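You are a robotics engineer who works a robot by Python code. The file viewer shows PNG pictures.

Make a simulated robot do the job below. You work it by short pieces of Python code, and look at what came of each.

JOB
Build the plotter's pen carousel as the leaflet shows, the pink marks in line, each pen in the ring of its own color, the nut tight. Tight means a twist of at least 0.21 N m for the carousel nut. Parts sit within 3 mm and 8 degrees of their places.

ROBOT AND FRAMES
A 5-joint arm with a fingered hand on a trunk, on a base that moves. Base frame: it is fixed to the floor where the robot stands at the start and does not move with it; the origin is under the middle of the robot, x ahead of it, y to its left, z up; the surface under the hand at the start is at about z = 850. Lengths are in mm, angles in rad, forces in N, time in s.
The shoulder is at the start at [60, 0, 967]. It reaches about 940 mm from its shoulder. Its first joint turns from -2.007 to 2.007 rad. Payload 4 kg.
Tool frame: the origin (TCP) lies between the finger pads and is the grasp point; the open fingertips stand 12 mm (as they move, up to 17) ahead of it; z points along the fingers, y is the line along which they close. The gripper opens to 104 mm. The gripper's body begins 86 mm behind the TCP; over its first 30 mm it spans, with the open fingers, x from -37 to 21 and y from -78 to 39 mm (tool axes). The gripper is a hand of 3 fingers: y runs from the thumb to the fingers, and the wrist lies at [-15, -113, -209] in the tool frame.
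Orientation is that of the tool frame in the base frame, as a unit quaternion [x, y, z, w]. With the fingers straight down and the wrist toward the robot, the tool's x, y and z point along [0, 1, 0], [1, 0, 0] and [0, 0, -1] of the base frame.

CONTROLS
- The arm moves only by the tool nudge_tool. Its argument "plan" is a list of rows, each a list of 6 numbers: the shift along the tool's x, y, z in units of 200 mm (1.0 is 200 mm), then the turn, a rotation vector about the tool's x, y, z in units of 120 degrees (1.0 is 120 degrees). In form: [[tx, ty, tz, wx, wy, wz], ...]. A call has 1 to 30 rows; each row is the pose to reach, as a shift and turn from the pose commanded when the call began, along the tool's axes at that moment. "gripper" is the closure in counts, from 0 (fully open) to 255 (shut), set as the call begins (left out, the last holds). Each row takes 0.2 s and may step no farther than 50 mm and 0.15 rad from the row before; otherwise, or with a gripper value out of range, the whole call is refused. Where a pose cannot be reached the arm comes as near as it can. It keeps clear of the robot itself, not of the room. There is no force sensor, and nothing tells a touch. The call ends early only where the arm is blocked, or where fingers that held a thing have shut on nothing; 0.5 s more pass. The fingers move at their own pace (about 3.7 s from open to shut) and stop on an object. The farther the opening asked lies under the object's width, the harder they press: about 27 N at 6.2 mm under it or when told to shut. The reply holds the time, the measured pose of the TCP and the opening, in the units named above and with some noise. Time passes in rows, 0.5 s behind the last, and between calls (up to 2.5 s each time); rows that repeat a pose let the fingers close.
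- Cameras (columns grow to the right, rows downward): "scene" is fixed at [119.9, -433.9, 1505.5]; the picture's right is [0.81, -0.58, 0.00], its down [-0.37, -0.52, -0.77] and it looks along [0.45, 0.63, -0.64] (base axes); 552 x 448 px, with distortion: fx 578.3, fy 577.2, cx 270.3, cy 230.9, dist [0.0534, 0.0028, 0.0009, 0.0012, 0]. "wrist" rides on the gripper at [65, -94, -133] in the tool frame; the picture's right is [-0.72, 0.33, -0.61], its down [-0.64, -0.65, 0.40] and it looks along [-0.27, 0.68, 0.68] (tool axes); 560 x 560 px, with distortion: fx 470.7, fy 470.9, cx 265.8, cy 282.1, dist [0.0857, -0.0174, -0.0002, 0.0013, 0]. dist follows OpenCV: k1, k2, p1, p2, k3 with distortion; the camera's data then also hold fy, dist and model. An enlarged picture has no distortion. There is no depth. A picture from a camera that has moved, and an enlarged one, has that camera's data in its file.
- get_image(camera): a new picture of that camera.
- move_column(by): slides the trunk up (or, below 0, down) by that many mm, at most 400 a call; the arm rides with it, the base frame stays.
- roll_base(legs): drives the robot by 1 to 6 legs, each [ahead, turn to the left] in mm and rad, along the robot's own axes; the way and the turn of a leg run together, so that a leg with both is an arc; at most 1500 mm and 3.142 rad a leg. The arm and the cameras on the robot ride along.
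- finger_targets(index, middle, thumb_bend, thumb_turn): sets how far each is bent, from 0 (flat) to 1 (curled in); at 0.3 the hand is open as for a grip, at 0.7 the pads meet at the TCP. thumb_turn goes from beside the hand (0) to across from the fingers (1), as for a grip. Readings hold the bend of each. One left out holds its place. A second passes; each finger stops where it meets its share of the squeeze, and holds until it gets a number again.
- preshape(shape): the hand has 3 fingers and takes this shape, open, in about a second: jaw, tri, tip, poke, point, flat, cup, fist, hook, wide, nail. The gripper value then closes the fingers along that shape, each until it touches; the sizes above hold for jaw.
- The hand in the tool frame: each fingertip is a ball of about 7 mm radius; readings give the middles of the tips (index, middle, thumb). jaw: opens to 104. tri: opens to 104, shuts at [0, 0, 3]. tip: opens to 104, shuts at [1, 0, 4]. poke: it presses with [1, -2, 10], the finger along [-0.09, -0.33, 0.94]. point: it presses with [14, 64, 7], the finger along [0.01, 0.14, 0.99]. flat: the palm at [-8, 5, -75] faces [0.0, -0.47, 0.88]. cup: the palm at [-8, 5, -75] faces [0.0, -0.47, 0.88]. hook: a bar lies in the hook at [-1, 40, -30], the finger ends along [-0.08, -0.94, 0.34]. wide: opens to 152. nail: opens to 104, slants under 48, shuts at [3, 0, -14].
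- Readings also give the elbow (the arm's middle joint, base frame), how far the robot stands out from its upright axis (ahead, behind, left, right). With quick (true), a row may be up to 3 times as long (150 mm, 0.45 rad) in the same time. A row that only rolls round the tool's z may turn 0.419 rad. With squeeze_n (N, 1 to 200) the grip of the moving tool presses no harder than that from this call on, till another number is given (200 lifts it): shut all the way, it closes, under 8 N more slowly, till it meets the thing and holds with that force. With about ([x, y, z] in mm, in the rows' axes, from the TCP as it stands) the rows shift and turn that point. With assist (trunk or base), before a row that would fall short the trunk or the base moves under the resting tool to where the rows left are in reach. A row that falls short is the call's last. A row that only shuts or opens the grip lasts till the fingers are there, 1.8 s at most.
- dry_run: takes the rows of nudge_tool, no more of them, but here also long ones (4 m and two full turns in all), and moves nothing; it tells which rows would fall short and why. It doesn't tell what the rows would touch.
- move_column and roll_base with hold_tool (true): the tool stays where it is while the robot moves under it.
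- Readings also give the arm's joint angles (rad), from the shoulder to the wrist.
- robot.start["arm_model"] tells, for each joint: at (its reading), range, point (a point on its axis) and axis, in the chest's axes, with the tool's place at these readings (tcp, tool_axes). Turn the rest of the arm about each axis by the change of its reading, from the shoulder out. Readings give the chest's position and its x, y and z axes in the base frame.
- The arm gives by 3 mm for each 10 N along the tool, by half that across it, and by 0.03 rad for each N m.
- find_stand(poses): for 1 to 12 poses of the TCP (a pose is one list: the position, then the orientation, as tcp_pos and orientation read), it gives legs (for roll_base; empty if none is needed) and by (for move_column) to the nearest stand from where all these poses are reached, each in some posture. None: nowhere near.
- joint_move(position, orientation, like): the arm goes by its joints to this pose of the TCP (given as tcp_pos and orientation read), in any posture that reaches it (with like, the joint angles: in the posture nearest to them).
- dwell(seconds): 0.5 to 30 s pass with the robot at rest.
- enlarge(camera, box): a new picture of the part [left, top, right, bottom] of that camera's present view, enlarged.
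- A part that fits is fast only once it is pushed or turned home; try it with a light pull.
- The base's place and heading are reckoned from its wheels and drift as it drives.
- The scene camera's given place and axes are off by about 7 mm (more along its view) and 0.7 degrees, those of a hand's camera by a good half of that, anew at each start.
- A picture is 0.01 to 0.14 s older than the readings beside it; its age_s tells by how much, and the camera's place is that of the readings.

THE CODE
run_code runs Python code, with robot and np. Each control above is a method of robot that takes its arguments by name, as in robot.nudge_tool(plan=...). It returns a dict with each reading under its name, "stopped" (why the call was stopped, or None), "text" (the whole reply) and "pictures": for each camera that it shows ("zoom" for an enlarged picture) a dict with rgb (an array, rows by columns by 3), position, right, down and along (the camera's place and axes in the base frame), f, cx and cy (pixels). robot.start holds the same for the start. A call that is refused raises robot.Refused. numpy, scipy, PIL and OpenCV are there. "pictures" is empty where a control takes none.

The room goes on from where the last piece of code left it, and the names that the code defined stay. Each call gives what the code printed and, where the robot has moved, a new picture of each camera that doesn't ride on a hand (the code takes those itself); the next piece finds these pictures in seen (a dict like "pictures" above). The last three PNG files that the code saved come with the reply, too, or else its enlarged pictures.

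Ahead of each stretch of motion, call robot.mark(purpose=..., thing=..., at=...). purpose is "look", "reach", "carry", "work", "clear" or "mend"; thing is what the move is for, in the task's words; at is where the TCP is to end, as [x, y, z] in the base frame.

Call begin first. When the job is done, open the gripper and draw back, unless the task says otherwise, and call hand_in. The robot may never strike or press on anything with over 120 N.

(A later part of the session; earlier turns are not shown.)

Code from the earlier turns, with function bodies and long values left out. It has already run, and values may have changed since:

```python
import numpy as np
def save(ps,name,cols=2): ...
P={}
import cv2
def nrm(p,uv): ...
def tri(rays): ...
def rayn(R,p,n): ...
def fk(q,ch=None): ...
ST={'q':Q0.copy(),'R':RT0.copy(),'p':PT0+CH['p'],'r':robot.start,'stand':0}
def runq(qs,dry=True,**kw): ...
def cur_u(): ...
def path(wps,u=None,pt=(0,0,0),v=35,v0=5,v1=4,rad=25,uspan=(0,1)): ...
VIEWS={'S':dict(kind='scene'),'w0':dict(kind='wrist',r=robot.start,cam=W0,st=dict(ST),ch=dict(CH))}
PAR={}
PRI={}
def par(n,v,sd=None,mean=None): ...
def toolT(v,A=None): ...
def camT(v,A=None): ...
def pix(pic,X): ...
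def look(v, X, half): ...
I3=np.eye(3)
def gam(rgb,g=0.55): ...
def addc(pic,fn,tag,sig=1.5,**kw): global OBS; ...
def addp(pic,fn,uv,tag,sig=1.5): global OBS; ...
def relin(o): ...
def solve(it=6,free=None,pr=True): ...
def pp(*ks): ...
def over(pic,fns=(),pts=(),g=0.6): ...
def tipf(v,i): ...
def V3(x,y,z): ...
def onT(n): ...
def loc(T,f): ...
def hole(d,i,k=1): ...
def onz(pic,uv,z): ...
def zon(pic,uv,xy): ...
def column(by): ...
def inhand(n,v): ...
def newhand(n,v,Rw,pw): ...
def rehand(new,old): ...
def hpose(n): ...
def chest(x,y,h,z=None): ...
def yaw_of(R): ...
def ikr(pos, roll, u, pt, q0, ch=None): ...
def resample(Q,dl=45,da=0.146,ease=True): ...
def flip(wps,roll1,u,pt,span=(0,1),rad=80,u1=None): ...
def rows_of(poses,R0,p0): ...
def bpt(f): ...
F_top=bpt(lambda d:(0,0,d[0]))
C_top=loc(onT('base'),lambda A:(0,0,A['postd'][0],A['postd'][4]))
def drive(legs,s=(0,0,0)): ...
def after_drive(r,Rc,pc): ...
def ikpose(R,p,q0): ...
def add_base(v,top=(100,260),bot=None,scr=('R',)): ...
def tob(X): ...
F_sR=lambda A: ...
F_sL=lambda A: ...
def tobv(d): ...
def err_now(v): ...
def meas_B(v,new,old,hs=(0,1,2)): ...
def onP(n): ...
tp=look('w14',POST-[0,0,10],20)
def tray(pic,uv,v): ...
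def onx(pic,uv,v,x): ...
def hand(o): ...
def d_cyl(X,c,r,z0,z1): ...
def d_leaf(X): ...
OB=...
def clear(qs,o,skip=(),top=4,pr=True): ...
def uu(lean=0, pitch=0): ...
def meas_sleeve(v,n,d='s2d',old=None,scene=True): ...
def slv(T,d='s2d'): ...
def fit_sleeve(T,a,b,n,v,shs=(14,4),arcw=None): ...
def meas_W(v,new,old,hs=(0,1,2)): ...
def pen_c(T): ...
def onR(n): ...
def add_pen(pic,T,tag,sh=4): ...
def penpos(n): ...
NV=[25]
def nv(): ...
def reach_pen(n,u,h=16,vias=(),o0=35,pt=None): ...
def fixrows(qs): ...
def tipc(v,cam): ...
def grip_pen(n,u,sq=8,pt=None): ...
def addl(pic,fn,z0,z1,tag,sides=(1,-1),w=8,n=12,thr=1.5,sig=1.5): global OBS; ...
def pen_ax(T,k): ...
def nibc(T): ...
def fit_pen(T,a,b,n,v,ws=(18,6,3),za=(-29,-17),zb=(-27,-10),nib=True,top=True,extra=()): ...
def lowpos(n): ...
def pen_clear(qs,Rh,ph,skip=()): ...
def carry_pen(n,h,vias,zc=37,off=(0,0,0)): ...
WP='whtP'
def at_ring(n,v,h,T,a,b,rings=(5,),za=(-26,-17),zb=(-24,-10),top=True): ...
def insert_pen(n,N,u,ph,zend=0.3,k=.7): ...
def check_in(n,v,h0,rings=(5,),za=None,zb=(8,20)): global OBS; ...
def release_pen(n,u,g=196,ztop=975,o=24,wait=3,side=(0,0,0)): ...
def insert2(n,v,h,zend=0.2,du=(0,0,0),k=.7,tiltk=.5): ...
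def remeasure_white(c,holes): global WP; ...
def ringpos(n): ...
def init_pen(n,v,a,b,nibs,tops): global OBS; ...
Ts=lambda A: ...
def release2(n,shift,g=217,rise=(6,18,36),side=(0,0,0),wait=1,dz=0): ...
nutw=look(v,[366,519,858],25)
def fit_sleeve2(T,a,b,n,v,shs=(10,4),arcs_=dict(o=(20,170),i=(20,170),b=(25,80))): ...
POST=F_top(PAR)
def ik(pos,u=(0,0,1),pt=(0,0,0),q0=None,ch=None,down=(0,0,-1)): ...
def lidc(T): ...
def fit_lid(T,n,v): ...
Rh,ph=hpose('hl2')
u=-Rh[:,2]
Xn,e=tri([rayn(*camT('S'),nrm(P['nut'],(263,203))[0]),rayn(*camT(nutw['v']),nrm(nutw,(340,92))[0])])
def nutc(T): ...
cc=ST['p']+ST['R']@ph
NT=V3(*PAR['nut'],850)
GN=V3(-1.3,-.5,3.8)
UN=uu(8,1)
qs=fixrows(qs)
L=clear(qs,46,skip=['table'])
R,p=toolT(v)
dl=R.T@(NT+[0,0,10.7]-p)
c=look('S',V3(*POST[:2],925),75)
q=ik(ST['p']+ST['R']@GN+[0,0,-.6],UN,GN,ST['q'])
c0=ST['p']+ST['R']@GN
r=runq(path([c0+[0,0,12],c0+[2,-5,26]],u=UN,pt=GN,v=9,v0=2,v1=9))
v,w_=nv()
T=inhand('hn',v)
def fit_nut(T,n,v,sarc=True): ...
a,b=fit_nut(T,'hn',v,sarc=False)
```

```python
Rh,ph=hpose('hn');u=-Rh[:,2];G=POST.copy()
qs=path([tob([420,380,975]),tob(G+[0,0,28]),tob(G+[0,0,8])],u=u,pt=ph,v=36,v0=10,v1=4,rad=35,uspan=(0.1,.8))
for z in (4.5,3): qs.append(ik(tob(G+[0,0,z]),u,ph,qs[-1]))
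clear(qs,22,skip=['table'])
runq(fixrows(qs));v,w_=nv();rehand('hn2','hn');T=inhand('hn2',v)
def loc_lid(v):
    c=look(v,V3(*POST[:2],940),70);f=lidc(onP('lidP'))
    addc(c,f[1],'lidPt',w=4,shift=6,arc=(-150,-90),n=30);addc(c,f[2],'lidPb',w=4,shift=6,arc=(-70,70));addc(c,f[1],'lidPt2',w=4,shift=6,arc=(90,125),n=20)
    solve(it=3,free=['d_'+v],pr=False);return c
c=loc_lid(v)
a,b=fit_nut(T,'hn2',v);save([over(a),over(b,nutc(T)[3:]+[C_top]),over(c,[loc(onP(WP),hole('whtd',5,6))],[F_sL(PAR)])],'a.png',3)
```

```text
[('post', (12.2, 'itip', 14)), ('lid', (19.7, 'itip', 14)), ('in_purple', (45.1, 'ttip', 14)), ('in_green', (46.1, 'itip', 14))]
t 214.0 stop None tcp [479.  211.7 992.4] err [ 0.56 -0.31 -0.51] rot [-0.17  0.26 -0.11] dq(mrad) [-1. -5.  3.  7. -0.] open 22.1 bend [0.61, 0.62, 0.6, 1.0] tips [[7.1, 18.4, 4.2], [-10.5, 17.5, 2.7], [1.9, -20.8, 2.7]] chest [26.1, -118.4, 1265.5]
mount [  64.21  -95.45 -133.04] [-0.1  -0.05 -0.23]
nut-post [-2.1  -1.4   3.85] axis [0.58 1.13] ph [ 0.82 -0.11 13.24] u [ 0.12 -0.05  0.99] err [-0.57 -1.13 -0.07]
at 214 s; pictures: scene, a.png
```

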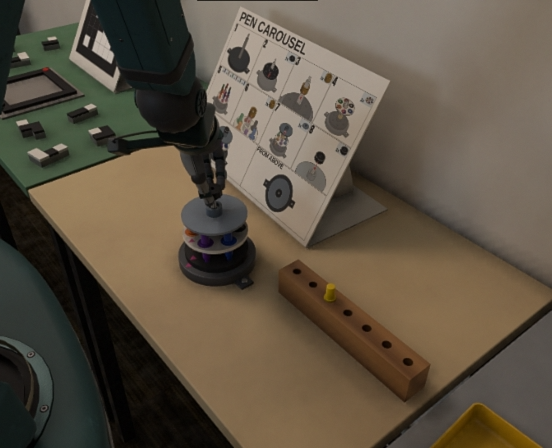

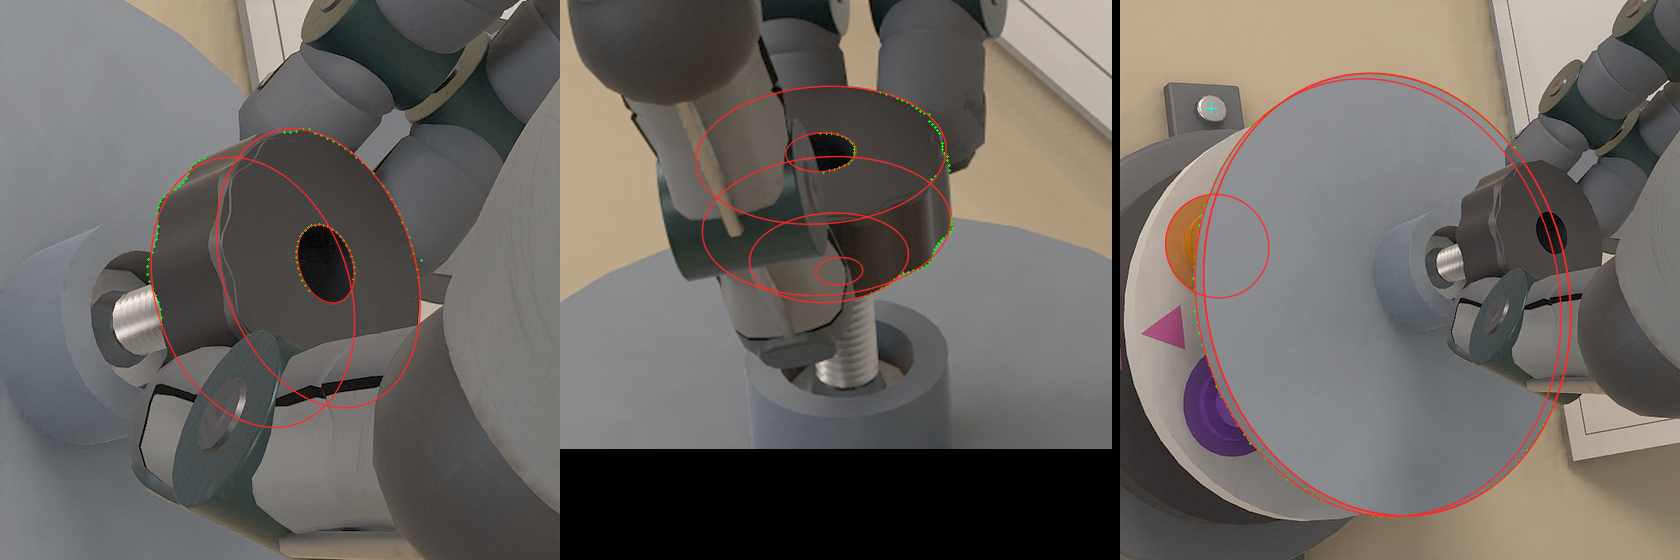

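```python
par('studr',[3.9],.3)
STUD=lambda A:(F_top(A),V3(0,0,1),A['studr'][0])
addp(c,F_sL,(1213-1120,108),'sL',1.5);addl(a,STUD,-14,-9,'stud',w=7);addl(b,STUD,-14,-8,'stud',w=5,sides=(1,))
addc(c,loc(onP(WP),hole('whtd',5,6)),WP+'h5',w=4,arc=(-60,60),n=20)
solve(free=['d_'+v,'hn2','lidP','studr']);pp('lidP','studr','d_'+v)
e=T(PAR)[1]-POST;Rh,ph=hpose('hn2');u=-Rh[:,2];print(e,ph,u,err_now(v))
G=tob(POST)-.7*err_now(v);q=ST['q'];qs=[]
for z in (2.5,1.5,.5,-.5,-1.5,-2.5): q=ik(G+[0,0,z],u,ph,q);qs.append(q)
ims=[over(a)]
runq(qs);v,w_=nv();rehand('hn3','hn2');T=inhand('hn3',v);c=loc_lid(v)
a,b=fit_nut(T,'hn3',v);save(ims+[over(a),over(b,nutc(T)[3:]+[C_top])],'a.png',3)
```

```text
big: [('hn2b', 'w62', 2.8), ('hn2t', 'S', 1.6), ('hn2b', 'S', 2.0)]
lidP [0.1121, 0.1249, 94.3495, -0.0] +- [0.102, 0.097, 0.122, 0.01]
studr [4.0091] +- [0.043]
d_w62 [-0.0006, -0.0004, 0.0003, -0.624, -0.3626, -0.3258] +- [0.001, 0.001, 0.001, 0.131, 0.069, 0.158]
[-2.07 -1.28  3.77] [ 0.86 -0.16 13.17] [ 0.12 -0.05  0.99] [-0.47 -1.   -0.21]
t 215.5 stop None tcp [481.4 212.5 985.8] err [ 1.17 -0.25 -0.78] rot [-0.04 -0.04 -0.01] dq(mrad) [-0. -3.  3. -1.  2.] open 21.1 bend [0.61, 0.62, 0.61, 1.0] tips [[7.1, 18.4, 4.2], [-10.5, 17.5, 2.7], [1.9, -20.8, 2.7]] chest [26.1, -118.4, 1265.5]
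mount [  64.58  -94.95 -133.1 ] [-0.08  0.07  0.16]
nut-post [ 0.04  0.53 -2.73] axis [-0.57 -0.36] ph [ 0.69 -0.14 13.37] u [ 0.12 -0.04  0.99] err [-0.47 -0.07 -0.2 ]
at 216 s; pictures: scene, a.png
```

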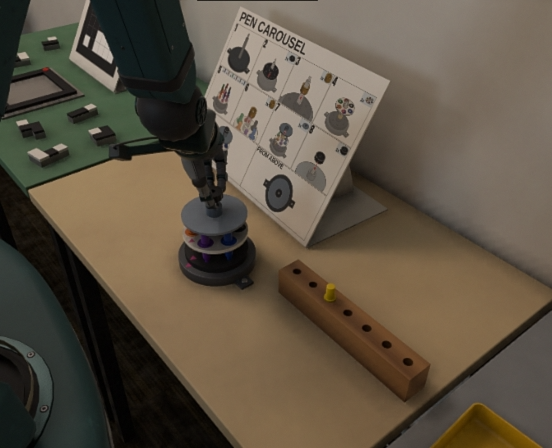

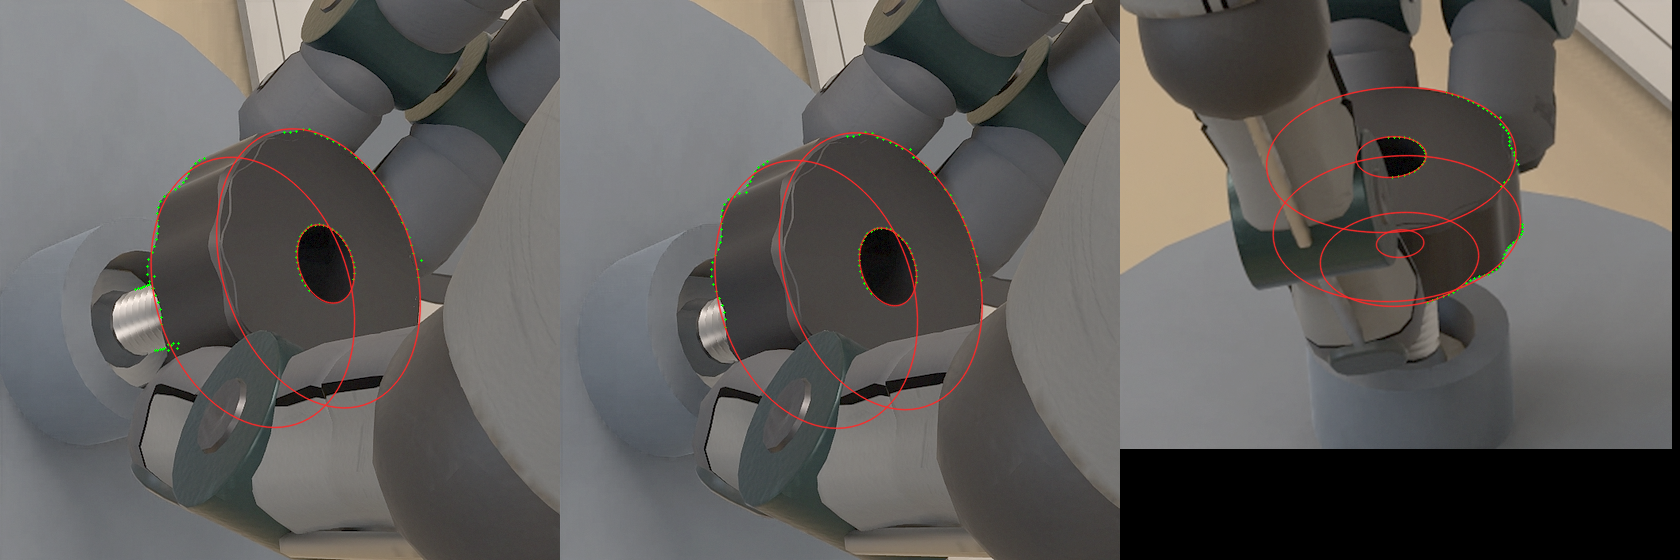

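```python
cc=ST['p']+ST['R']@ph;q=ST['q'];qs=[]
for z in (1.2,2.4,3.6,4.8): q=ik(cc+[0,-.3,-z],u,ph,q);qs.append(q)
runq(qs);v,w_=nv();rehand('hn4','hn3');T=inhand('hn4',v);c=loc_lid(v)
a,b=fit_nut(T,'hn4',v);save([over(a),over(b,nutc(T)[3:]+[C_top])],'a.png')
```

```text
t 216.7 stop None tcp [479.1 213.  982. ] err [-1.13  0.55  0.22] rot [-0.04 -0.04  0.01] dq(mrad) [-1. -6.  5. -0.  2.] open 21.1 bend [0.61, 0.62, 0.62, 1.0] tips [[7.1, 18.4, 4.2], [-10.5, 17.5, 2.7], [-1.1, -21.3, 3.2]] chest [26.1, -118.4, 1265.5]
mount [  64.46  -94.75 -131.66] [-0.03  0.11 -0.03]
nut-post [-0.17 -0.06 -6.78] axis [-0.31 -0.3 ] ph [ 0.23 -0.13 13.24] u [ 0.12 -0.04  0.99] err [-1.   -0.06  0.36]
at 217 s; pictures: scene, a.png
```

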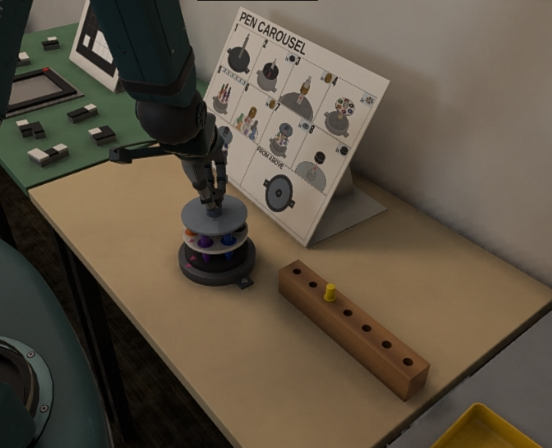

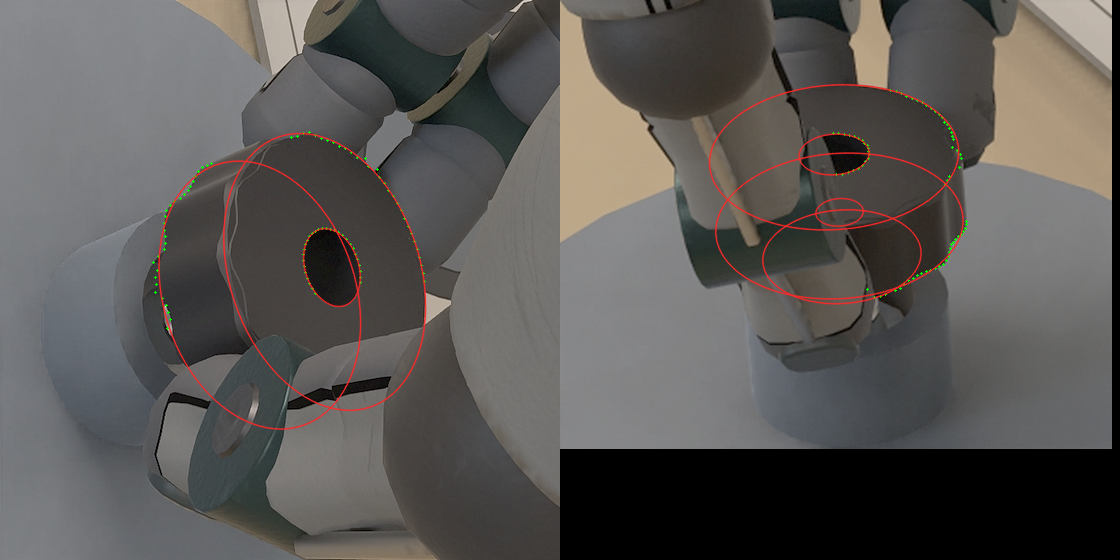

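```python
cc=ST['p']+ST['R']@ph;q=ST['q'];qs=[]
for z in (1.2,2.4,3.6,4.8): q=ik(cc+[0,0,-z],u,ph,q);qs.append(q)
runq(qs);v,w_=nv();rehand('hn5','hn4');T=inhand('hn5',v);c=loc_lid(v)
a,b=fit_nut(T,'hn5',v);save([over(a),over(b,nutc(T)[3:]+[C_top])],'a.png')
```

```text
t 217.8 stop None tcp [480.1 212.3 978.9] err [-0.13 -0.15  1.92] rot [ 0.06 -0.08  0.13] dq(mrad) [-1. -9.  4.  3.  2.] open 22.5 bend [0.61, 0.62, 0.61, 1.0] tips [[7.1, 18.4, 4.2], [-10.5, 17.5, 2.7], [-1.1, -21.3, 3.2]] chest [25.8, -118.8, 1265.6]
mount [  65.02  -93.85 -132.01] [-0.05  0.03  0.14]
nut-post [ 0.05  0.08 -8.93] axis [0.68 0.24] ph [ 0.24 -0.28 12.6 ] u [ 0.13 -0.06  0.99] err [-0.61  0.14  2.39]
at 218 s; pictures: scene, a.png
```

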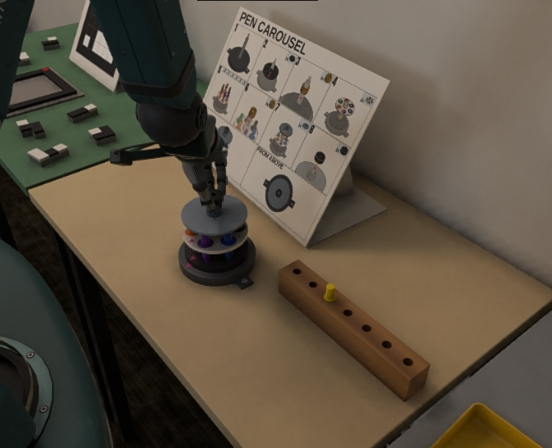

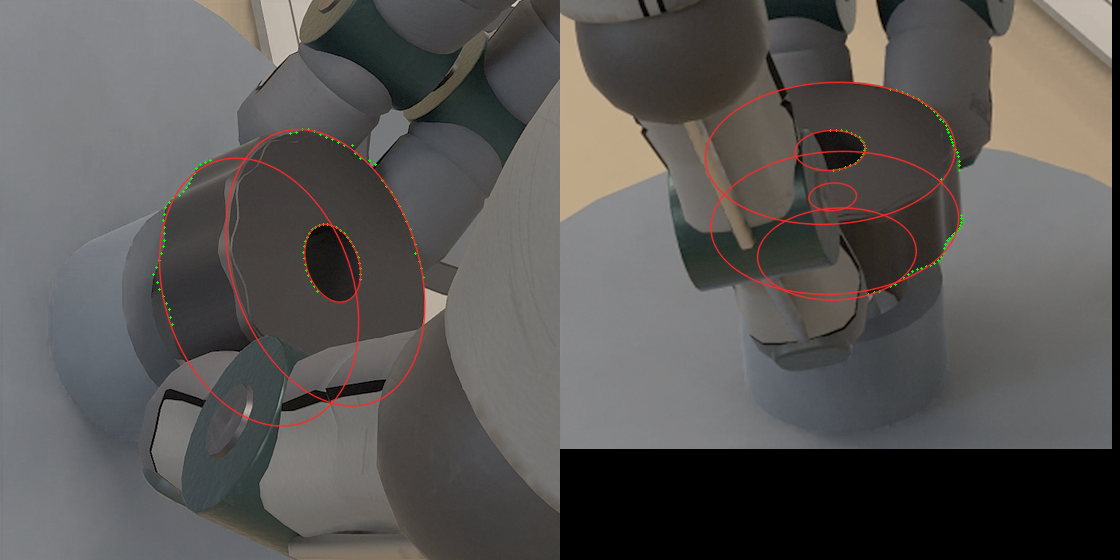

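```python
Rh,ph=hpose('hn5');GNn=ph+Rh[:,2]*9.5;cc=ST['p']+ST['R']@GNn;print(GNn,cc-tob(POST))
u0=cur_u();u1=uu(-14,2);q=ST['q'];qs=[]
for f in np.linspace(0,1,8)[1:]: q=ik(cc+[0,0,min(f*3,1)*.9],u0*(1-f)+u1*f,GNn,q);qs.append(q)
robot.mark(purpose='work',thing='carousel nut',at=[float(t) for t in fk(qs[-1])[1].round()])
a5=a;y0=yaw_of(ST['R'])
runq(qs,squeeze_n=8);print('yaw',yaw_of(ST['R'])-y0)
v,w_=nv();newhand('hn6',v,I3,POST+[0,0,-9]);T=inhand('hn6',v);c=loc_lid(v)
a,b=fit_nut(T,'hn6',v)
def topview(pic,C,half=19,n=500):
    g=np.linspace(-half,half,n);X,Y=np.meshgrid(g,-g);U=pix(pic,np.c_[X.ravel()+C[0],Y.ravel()+C[1],np.full(n*n,C[2])]).astype(np.float32)
    return cv2.remap(gam(pic['rgb'],.45).astype(np.uint8),U[:,0].reshape(n,n),U[:,1].reshape(n,n),cv2.INTER_CUBIC)
save([over(a),over(b),topview(a5,POST+[0,0,7]),topview(a,POST+[0,0,7])],'a.png')
```

```text
[-0.98  0.29  3.2 ] [ 0.76 -0.02 -1.82]
t 219.6 stop None tcp [480.8 211.7 979.6] err [-0.29 -0.19  1.43] rot [-0.11  0.21 -0.17] dq(mrad) [ 1. -8.  1.  9.  2.] open 20.3 bend [0.61, 0.63, 0.61, 1.0] tips [[5.5, 17.5, 4.9], [-11.8, 17.3, 3.6], [-0.3, -21.0, 3.2]] chest [25.9, -118.5, 1265.6]
yaw -27.177695802868996
mount [  63.18  -93.77 -131.49] [ 0.04  0.12 -0.09]
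nut-post [-0.33 -0.   -8.76] axis [ 1.02 -0.26] ph [-2.42 -0.7  12.06] u [-0.23 -0.05  0.97] err [-0.16 -0.43  1.14]
at 220 s; pictures: scene, a.png
```

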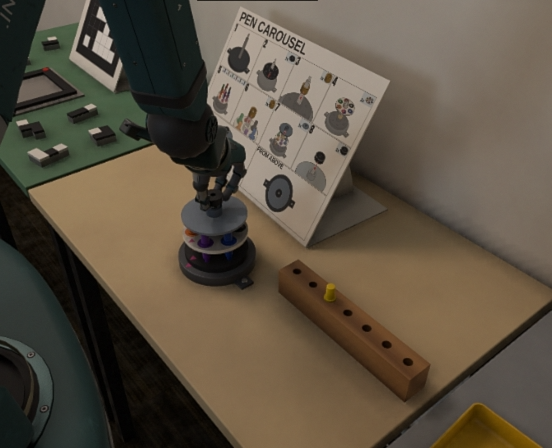

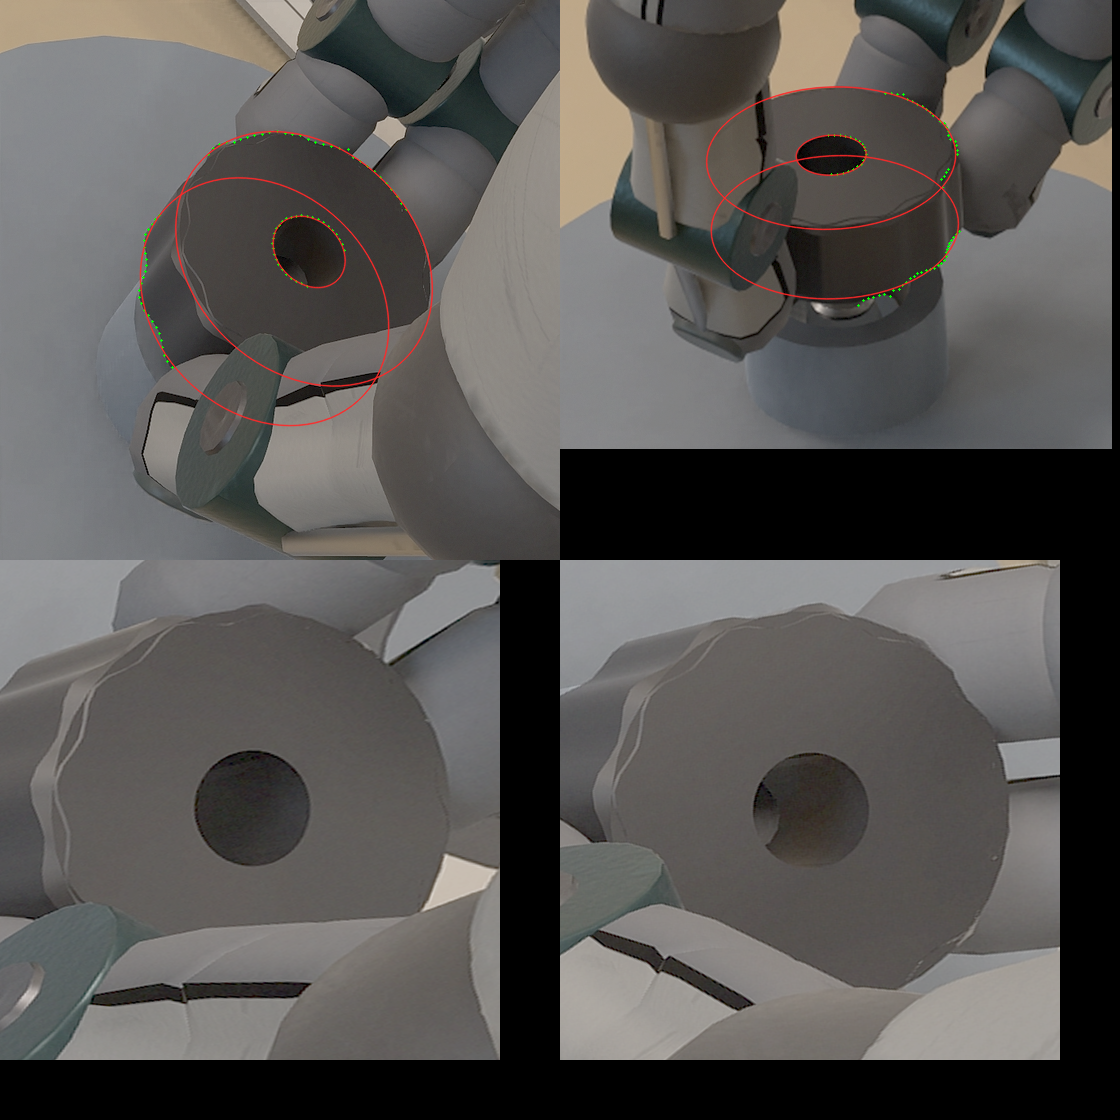

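```python
PC=tob(POST);TH=V3(0,-44,3);q=ST['q'];qs=[q]*3;u0=cur_u()
qe=ik(V3(PC[0],PC[1],976),uu(),TH+[0,28,0],q);a0=ST['p'];a1=fk(qe)[1]
for f in np.linspace(0,1,11)[1:]: q=ik(a0*(1-f**1.3)+a1*f**1.3,u0*(1-f)+uu()*f,(0,0,0),q);qs.append(q)
r=runq(qs,gripper=78)
v,w_=nv();c=loc_lid(v)
def meas_nut(v,z0):
    n='nz'+v;par(n,[0,0,z0,0],[.3,.3,4,.01]);T=onP(n);f=nutc(T);X=T(PAR)[1];a=look(v,X+[0,0,8],36);b=look('S',X+[0,0,4],35)
    for sh in (24,3):
        addc(a,f[0],n+'h',w=4,shift=sh,n=30);addc(b,f[0],n+'h',w=4,shift=sh,n=30);solve(it=3,free=[n],pr=False)
    print('nut bottom above lid hub',PAR[n][2]-PAR['lidP'][2]-PAR['lidd'][5],PAR[n][:2]);return a,b,PAR[n][2]
a,b,nz=meas_nut(v,117);print(tipf(v,2)(PAR)-POST,err_now(v))
save([over(a,tipc(v,v)[2:]),over(b,tipc(v,'S')[2:]),over(c,tipc(v,v)[2:]),topview(a,V3(*POST[:2],PAR['zt'][0]+nz+16))],'a.png')
```

```text
t 223.7 stop None tcp [493.1 221.9 979.1] err [-0.19  0.06  0.1 ] rot [ 0.1  -0.05  0.01] dq(mrad) [-2. -3.  2.  0.  0.] open 72.3 bend [0.42, 0.42, 0.42, 0.99] tips [[6.4, 42.7, 4.1], [-11.2, 43.1, 3.7], [0.0, -44.2, 3.1]] chest [25.9, -118.5, 1265.5]
mount [  64.91  -92.6  -131.81] [ 0.07 -0.03 -0.04]
nut bottom above lid hub 4.851000290604944 [0.1  0.04]
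[-22.47 -17.1    0.21] [-0.35  0.39  0.12]
at 224 s; pictures: scene, a.png
```

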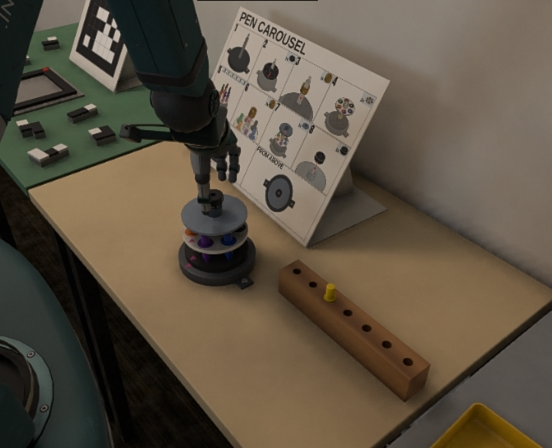

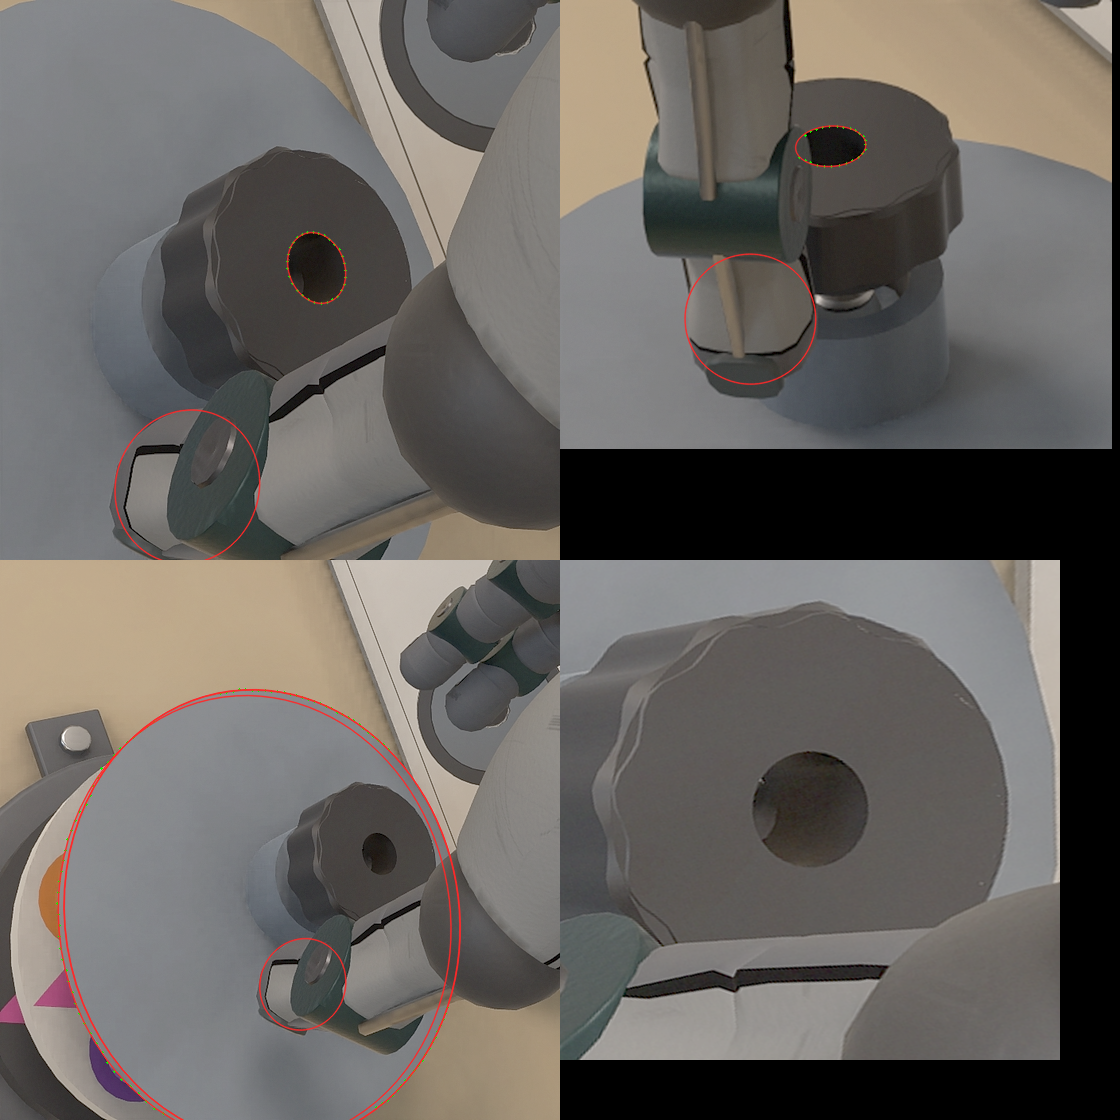

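```python
TH=V3(0,-44.2,3.1)
def orbit(n=30,step=15,R=22.3,z=975.5,dz=0,lead=0):
    c=ST['p']+ST['R']@TH-PC;a0=np.arctan2(c[1],c[0]);r0=np.hypot(*c[:2]);z0=c[2]+PC[2];q=ST['q'];qs=[]
    for i in range(1,n+1):
        a_=a0-np.radians(step)*(i if not lead else max(i-lead,0)+.3*min(i,lead));f=min(i/max(lead,2),1)
        rr=r0*(1-f)+f*(R+.6*max(np.cos(a_-.68),0)**2);zz=z0*(1-f)+f*z+dz*i/n
        q=ik(V3(PC[0]+rr*np.cos(a_),PC[1]+rr*np.sin(a_),zz),uu(),TH,q);qs.append(q)
    clear(qs,72,skip=['table','post'])
    robot.mark(purpose='work',thing='carousel nut',at=[float(t) for t in fk(qs[-1])[1].round()])
    r=runq(qs);return r
r=orbit(n=27,lead=2,dz=-.8);print(r['text'])
v,w_=nv();c=loc_lid(v);a,b,nz=meas_nut(v,nz-1);print(tipf(v,2)(PAR)-POST,err_now(v))
save([over(a,tipc(v,v)[2:]),over(b,tipc(v,'S')[2:]),topview(a,V3(*POST[:2],PAR['zt'][0]+nz+16))],'a.png',3)
```

```text
[('lid', (6.8, 'ttip', 24)), ('in_red', (30.0, 'ttip', 13)), ('in_black', (30.1, 'ttip', 17)), ('in_blue', (30.2, 'ttip', 21))]
t 229.7 stop None tcp [493.5 235.8 977.3] err [ 0.22  1.36 -0.5 ] rot [ 0.15  0.05 -0.06] dq(mrad) [-2. -2. -1.  2.  2.] open 71.0 bend [0.42, 0.42, 0.43, 0.99] tips [[6.4, 42.7, 4.1], [-11.2, 43.1, 3.7], [1.4, -44.3, 2.9]] chest [26.0, -118.4, 1265.5]
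clock: 229.7
tcp_pos: [493.5, 235.8, 977.3]
orientation: [0.427, 0.904, 0.001, -0.001]
opening: 71.0
shape: jaw
bend: [0.42, 0.42, 0.43, 0.99]
fingertips: [[6.4, 42.7, 4.1], [-11.2, 43.1, 3.7], [1.4, -44.3, 2.9]]
joint angles: [-0.742, 0.719, 0.0, 2.011, 0.0, -0.234, 0.002]
elbow: [279.4, 37.2, 1494.8]
joints allow a turn about the tool's z of: [0.0, 0.0]
trunk travel left (down, up): [-780.0, 210.0]
robot x, y, heading: [29.1, -121.1, -0.049]
stands out: [516.0, 286.0, 429.0, 326.0]
chest position: [26.0, -118.4, 1265.5]
chest axes: [[0.9987, -0.051, 0.0001], [0.051, 0.9987, -0.0002], [0.0, 0.0002, 1.0]]
mount [  63.14  -92.6  -131.62] [ 0.1  -0.06  0.05]
nut bottom above lid hub 4.796339635568415 [0.16 0.07]
[-22.03  -4.08  -1.05] [ 0.57  0.36 -0.19]
at 230 s; pictures: scene, a.png
```

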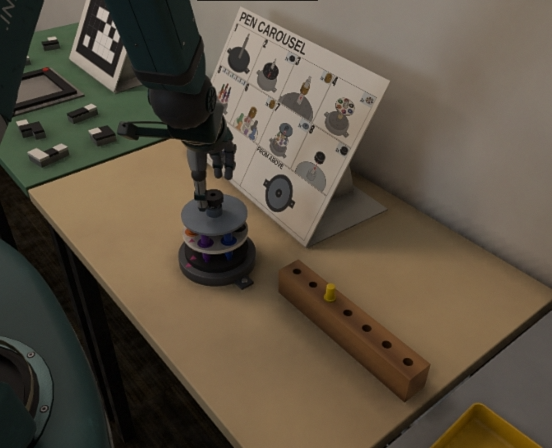

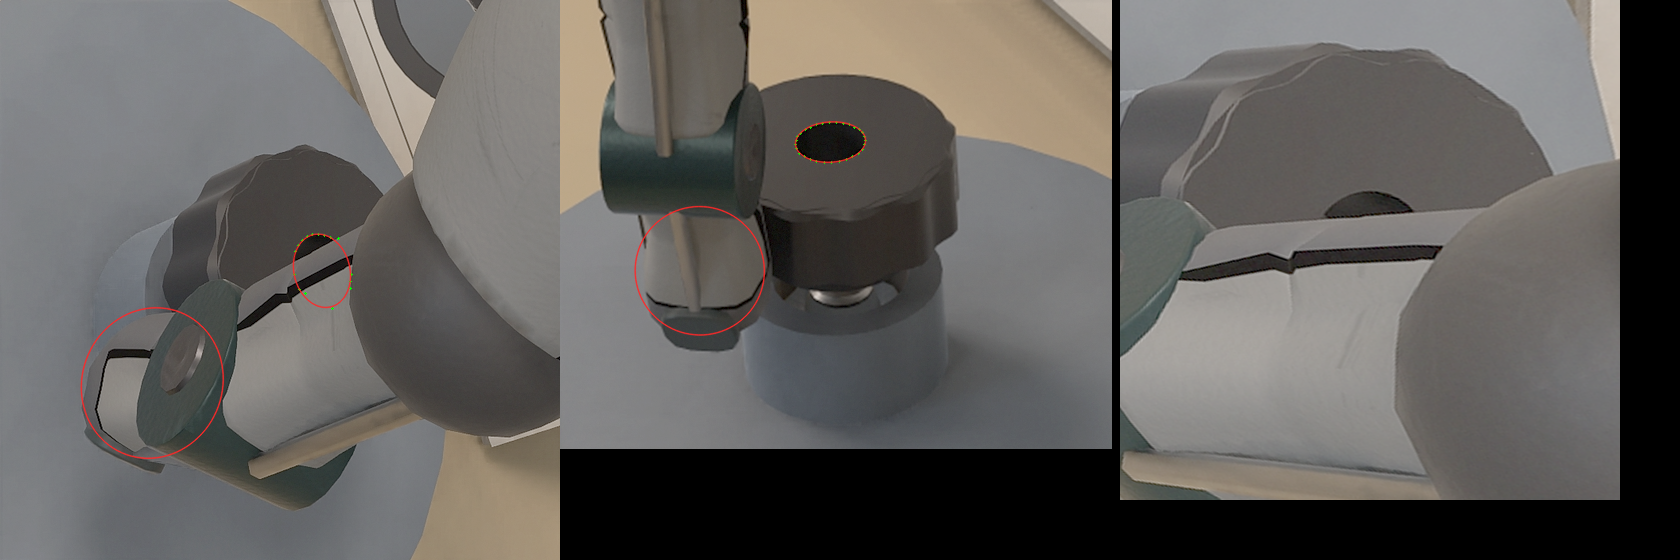

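```python
vp='w%d'%(NV[0]-1)
def reg(v1,v2,box):
    A_,B_=[cv2.cvtColor(VIEWS[k]['cam']['rgb'],cv2.COLOR_RGB2GRAY).astype(np.float32) for k in(v1,v2)]
    x0,y0,x1,y1=box;f=lambda I:cv2.resize(I,None,fx=6,fy=6,interpolation=cv2.INTER_CUBIC)
    m=cv2.matchTemplate(f(B_[y0-8:y1+8,x0-8:x1+8]),f(A_[y0:y1,x0:x1]),cv2.TM_CCOEFF_NORMED);_,s_,_,l=cv2.minMaxLoc(m);return np.array(l)/6-8,s_
uvt=pix(w_,tipf(v,2)(PAR))[0];print(uvt);x0,y0=int(uvt[0]),int(uvt[1])
TB=(x0-18,y0-14,x0+25,y0+20);VT0=vp;print(reg(vp,v,TB))
save([over(dict(VIEWS[vp]['cam'],v=vp)),over(w_),cv2.resize(tp['rgb'][180:420,160:420],None,fx=2.1,fy=2.1,interpolation=cv2.INTER_CUBIC)],'a.png',3)
```

```text
[189.28 468.9 ]
(array([-1.33,  0.5 ]), 0.9773120284080505)
at 230 s; pictures: a.png
```

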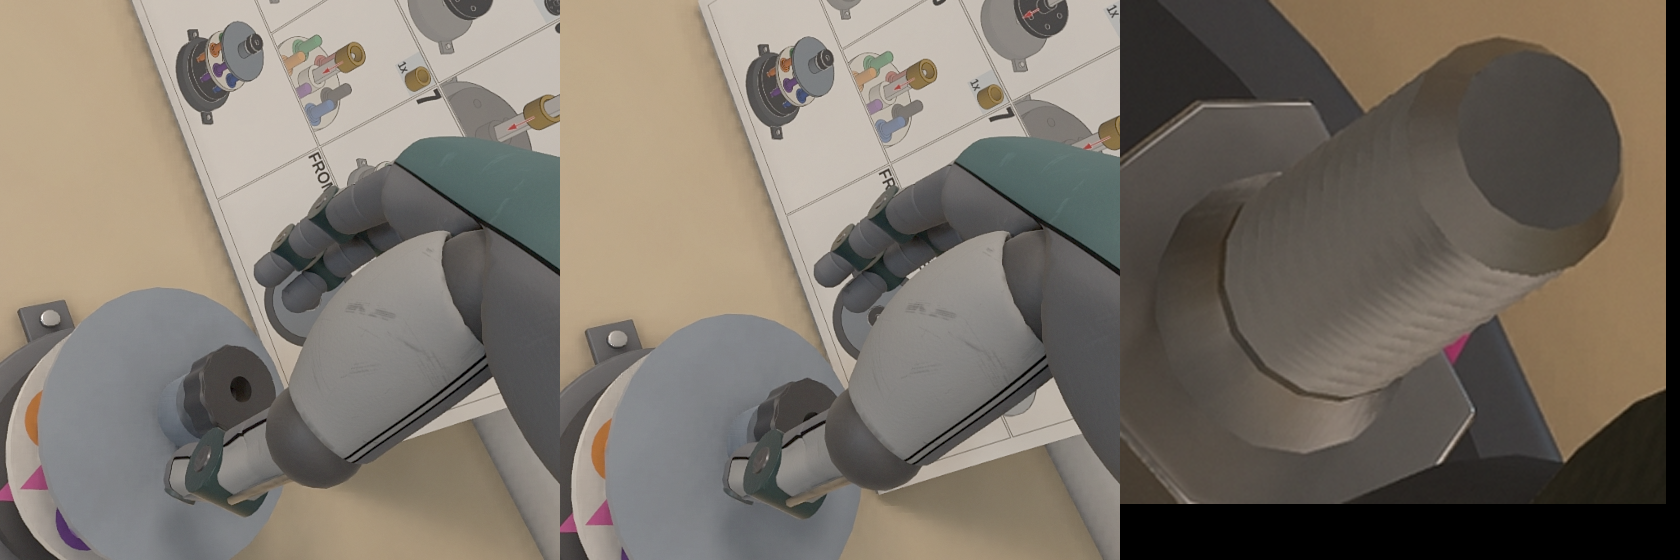

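```python
c=ST['p']+ST['R']@TH-PC;a0=np.arctan2(c[1],c[0]);q=ST['q'];qs=[]
plan=[(0,23.5,979),(2,23,985.5),(8,21,985)]+[(8+15*i,20.4,984.6-1.6*i/23) for i in range(1,24)]
for da,rr,zz in plan:
    a_=a0-np.radians(da);rr+=.6*max(np.cos(a_-.68),0)**2
    q=ik(V3(PC[0]+rr*np.cos(a_),PC[1]+rr*np.sin(a_),zz),uu(),TH,q);qs.append(q)
robot.mark(purpose='work',thing='carousel nut',at=[float(t) for t in fk(qs[-1])[1].round()])
r=runq(qs)
v,w_=nv();c=loc_lid(v);a,b,nz=meas_nut(v,nz-1);print(tipf(v,2)(PAR)-POST,err_now(v),reg(VT0,v,TB))
save([over(a,tipc(v,v)[2:]),over(b,tipc(v,'S')[2:]),topview(a,V3(*POST[:2],PAR['zt'][0]+nz+16))],'a.png',3)
```

```text
t 235.4 stop None tcp [496.2 232.8 984.3] err [ 0.14  0.47 -1.8 ] rot [ 0.   -0.    0.04] dq(mrad) [-1. -4.  2.  3.  0.] open 72.7 bend [0.42, 0.42, 0.42, 0.99] tips [[6.4, 42.7, 4.1], [-11.2, 43.1, 3.7], [0.6, -44.9, 2.6]] chest [25.9, -118.7, 1265.6]
mount [  64.14  -94.53 -135.  ] [0.14 0.01 0.01]
nut bottom above lid hub 4.467245057344854 [0.15 0.13]
[-20.39  -7.72   7.6 ] [-0.48 -0.31 -0.18] (array([-2.33,  2.83]), 0.984368622303009)
at 235 s; pictures: scene, a.png
```

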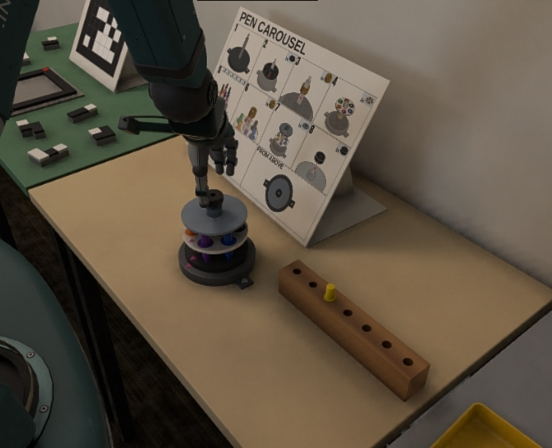

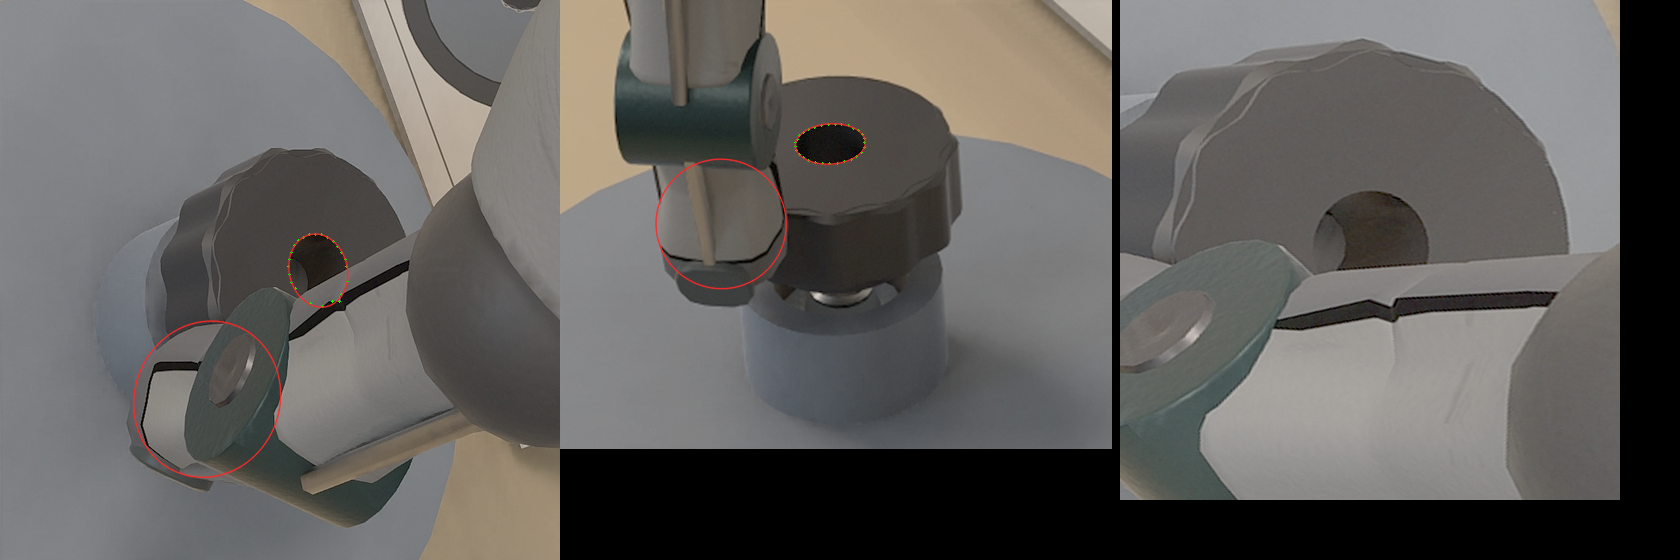

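```python
def nut_z():
    # bore centre in a fixed scene enlargement
    b=look('S',POST+[0,0,3],30);n='nzq';par(n,[.14,.08,NZ[0],0],[.2,.01,4,.01]);f=nutc(onP(n))
    for sh in (18,2): addc(b,f[0],'nzqh',w=4,shift=sh,n=40);solve(it=3,free=[n],pr=False)
    NZ[0]=PAR[n][2];return PAR[n][2]-PAR['lidP'][2]-PAR['lidd'][5],b
NZ=[nz];print(nut_z()[0]);ims=[]
for k in range(3):
    orbit(n=8,R=19.4,z=PAR['zt'][0]+NZ[0]+14,dz=-.3)
    v,w_=nv();g_,b=nut_z();print('gap',g_,tipf(v,2)(PAR)-POST,reg(VT0,v,TB));ims+=[over(b)]
    if abs(NZ[0]-nz)>3: break
save(ims,'a.png',3)
```

```text
4.425400354488886
[('lid', (10.9, 'ttip', 1)), ('in_green', (35.8, 'ttip', 6)), ('in_orange', (36.3, 'ttip', 2)), ('in_purple', (38.9, 'ttip', 0))]
t 237.5 stop None tcp [520.3 260.9 981.9] err [ 2.69  1.15 -1.38] rot [ 0.05  0.1  -0.06] dq(mrad) [ 0. -1. -6.  8.  2.] open 69.5 bend [0.42, 0.42, 0.43, 1.0] tips [[6.4, 42.7, 4.1], [-11.2, 43.1, 3.7], [-2.8, -39.0, 2.9]] chest [26.2, -118.0, 1265.5]
mount [  64.74  -94.9  -133.4 ] [ 0.   -0.05  0.09]
gap 3.9860801230962437 [10.59 21.24  4.11] (array([ 8., -8.]), 0.630564272403717)
[('lid', (10.7, 'ttip', 7)), ('in_red', (35.2, 'ttip', 2)), ('in_black', (35.4, 'ttip', 6)), ('in_green', (37.0, 'ttip', 0))]
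t 239.6 stop None tcp [532.2 226.8 982.7] err [ 0.65  0.81 -0.14] rot [ 0.2  -0.1   0.04] dq(mrad) [-0. -3.  1. -5. -2.] open 74.2 bend [0.42, 0.42, 0.39, 1.0] tips [[6.4, 42.7, 4.1], [-11.2, 43.1, 3.7], [-1.3, -47.1, 1.9]] chest [26.5, -118.6, 1265.5]
mount [  64.35  -93.02 -132.92] [-0.05 -0.09  0.  ]
gap 3.70523477081467 [ 14.55 -14.27   5.34] (array([4.83, 8.  ]), 0.6527162194252014)
[('lid', (9.9, 'ttip', 6)), ('in_purple', (35.6, 'ttip', 6)), ('in_blue', (35.6, 'ttip', 2)), ('in_black', (36.4, 'ttip', 0))]
t 241.7 stop None tcp [496.8 232.2 982.3] err [-0.21 -0.47 -0.26] rot [-0.1   0.05  0.23] dq(mrad) [ 1. -4.  2.  6. -3.] open 72.5 bend [0.42, 0.42, 0.42, 0.98] tips [[6.4, 42.7, 4.1], [-11.2, 43.1, 3.7], [2.6, -44.9, 3.4]] chest [25.8, -118.8, 1265.5]
mount [  63.68  -94.83 -132.48] [ 0.12 -0.05  0.13]
gap 3.3225882940579936 [-20.47  -6.7    3.41] (array([-7.17, -2.17]), 0.9662615656852722)
at 242 s; pictures: scene, a.png
```

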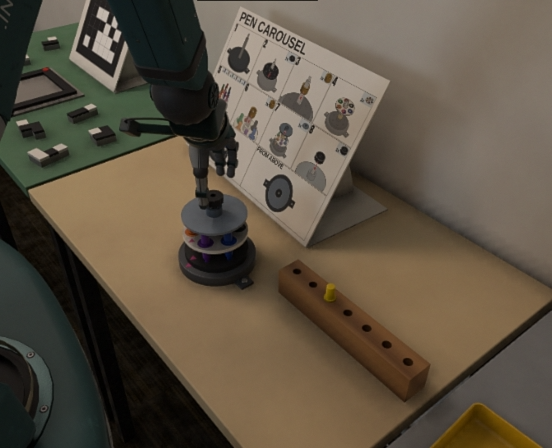

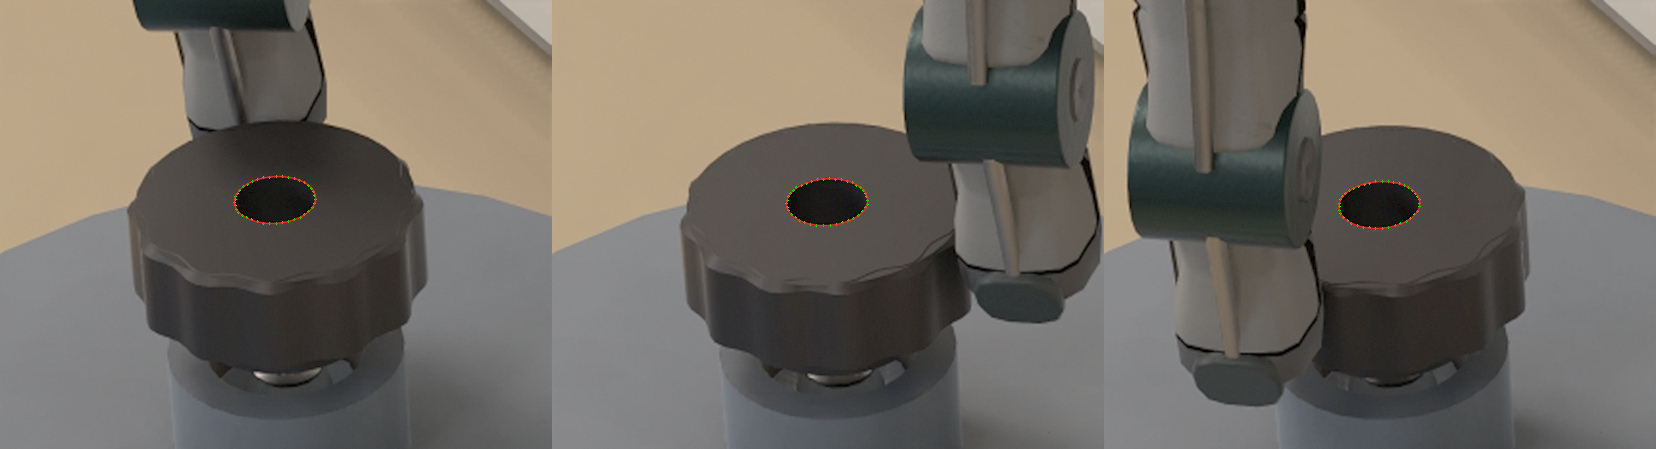

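```python
ims=[]
for k in range(2):
    r=orbit(n=24,R=19.4,z=PAR['zt'][0]+NZ[0]+13,dz=-1.1)
    g_,b=nut_z();print('gap',g_);ims+=[over(b)]
    if r['stopped'] or g_<.9: break
v,w_=nv();a=look(v,POST+[0,0,0],36)
save(ims+[over(a),over(look('S',V3(*POST[:2],925),75))],'a.png')
```

```text
[('lid', (7.8, 'ttip', 23)), ('in_red', (33.2, 'ttip', 10)), ('in_black', (33.4, 'ttip', 14)), ('in_purple', (33.5, 'ttip', 22))]
t 247.0 stop None tcp [494.8 232.8 978.2] err [-2.21  0.13 -2.18] rot [-0.05  0.15  0.08] dq(mrad) [-3. -2.  2.  5.  2.] open 72.0 bend [0.42, 0.42, 0.42, 0.98] tips [[6.4, 42.7, 4.1], [-11.2, 43.1, 3.7], [2.1, -44.5, 3.4]] chest [25.8, -118.7, 1265.6]
gap 2.3966457138085673
[('lid', (7.0, 'ttip', 23)), ('in_red', (32.3, 'ttip', 10)), ('in_black', (32.5, 'ttip', 14)), ('in_blue', (32.6, 'ttip', 18))]
t 252.3 stop None tcp [495.3 233.1 978.8] err [-1.71  0.43 -0.65] rot [ 0.15  0.05 -0.03] dq(mrad) [-1. -5.  4.  1.  3.] open 71.5 bend [0.42, 0.42, 0.43, 0.97] tips [[6.4, 42.7, 4.1], [-11.2, 43.1, 3.7], [2.8, -44.6, 3.2]] chest [25.8, -118.5, 1265.5]
gap 1.3854392810540759
mount [  63.21  -92.21 -132.82] [-0.03 -0.01  0.06]
at 252 s; pictures: scene, a.png
```

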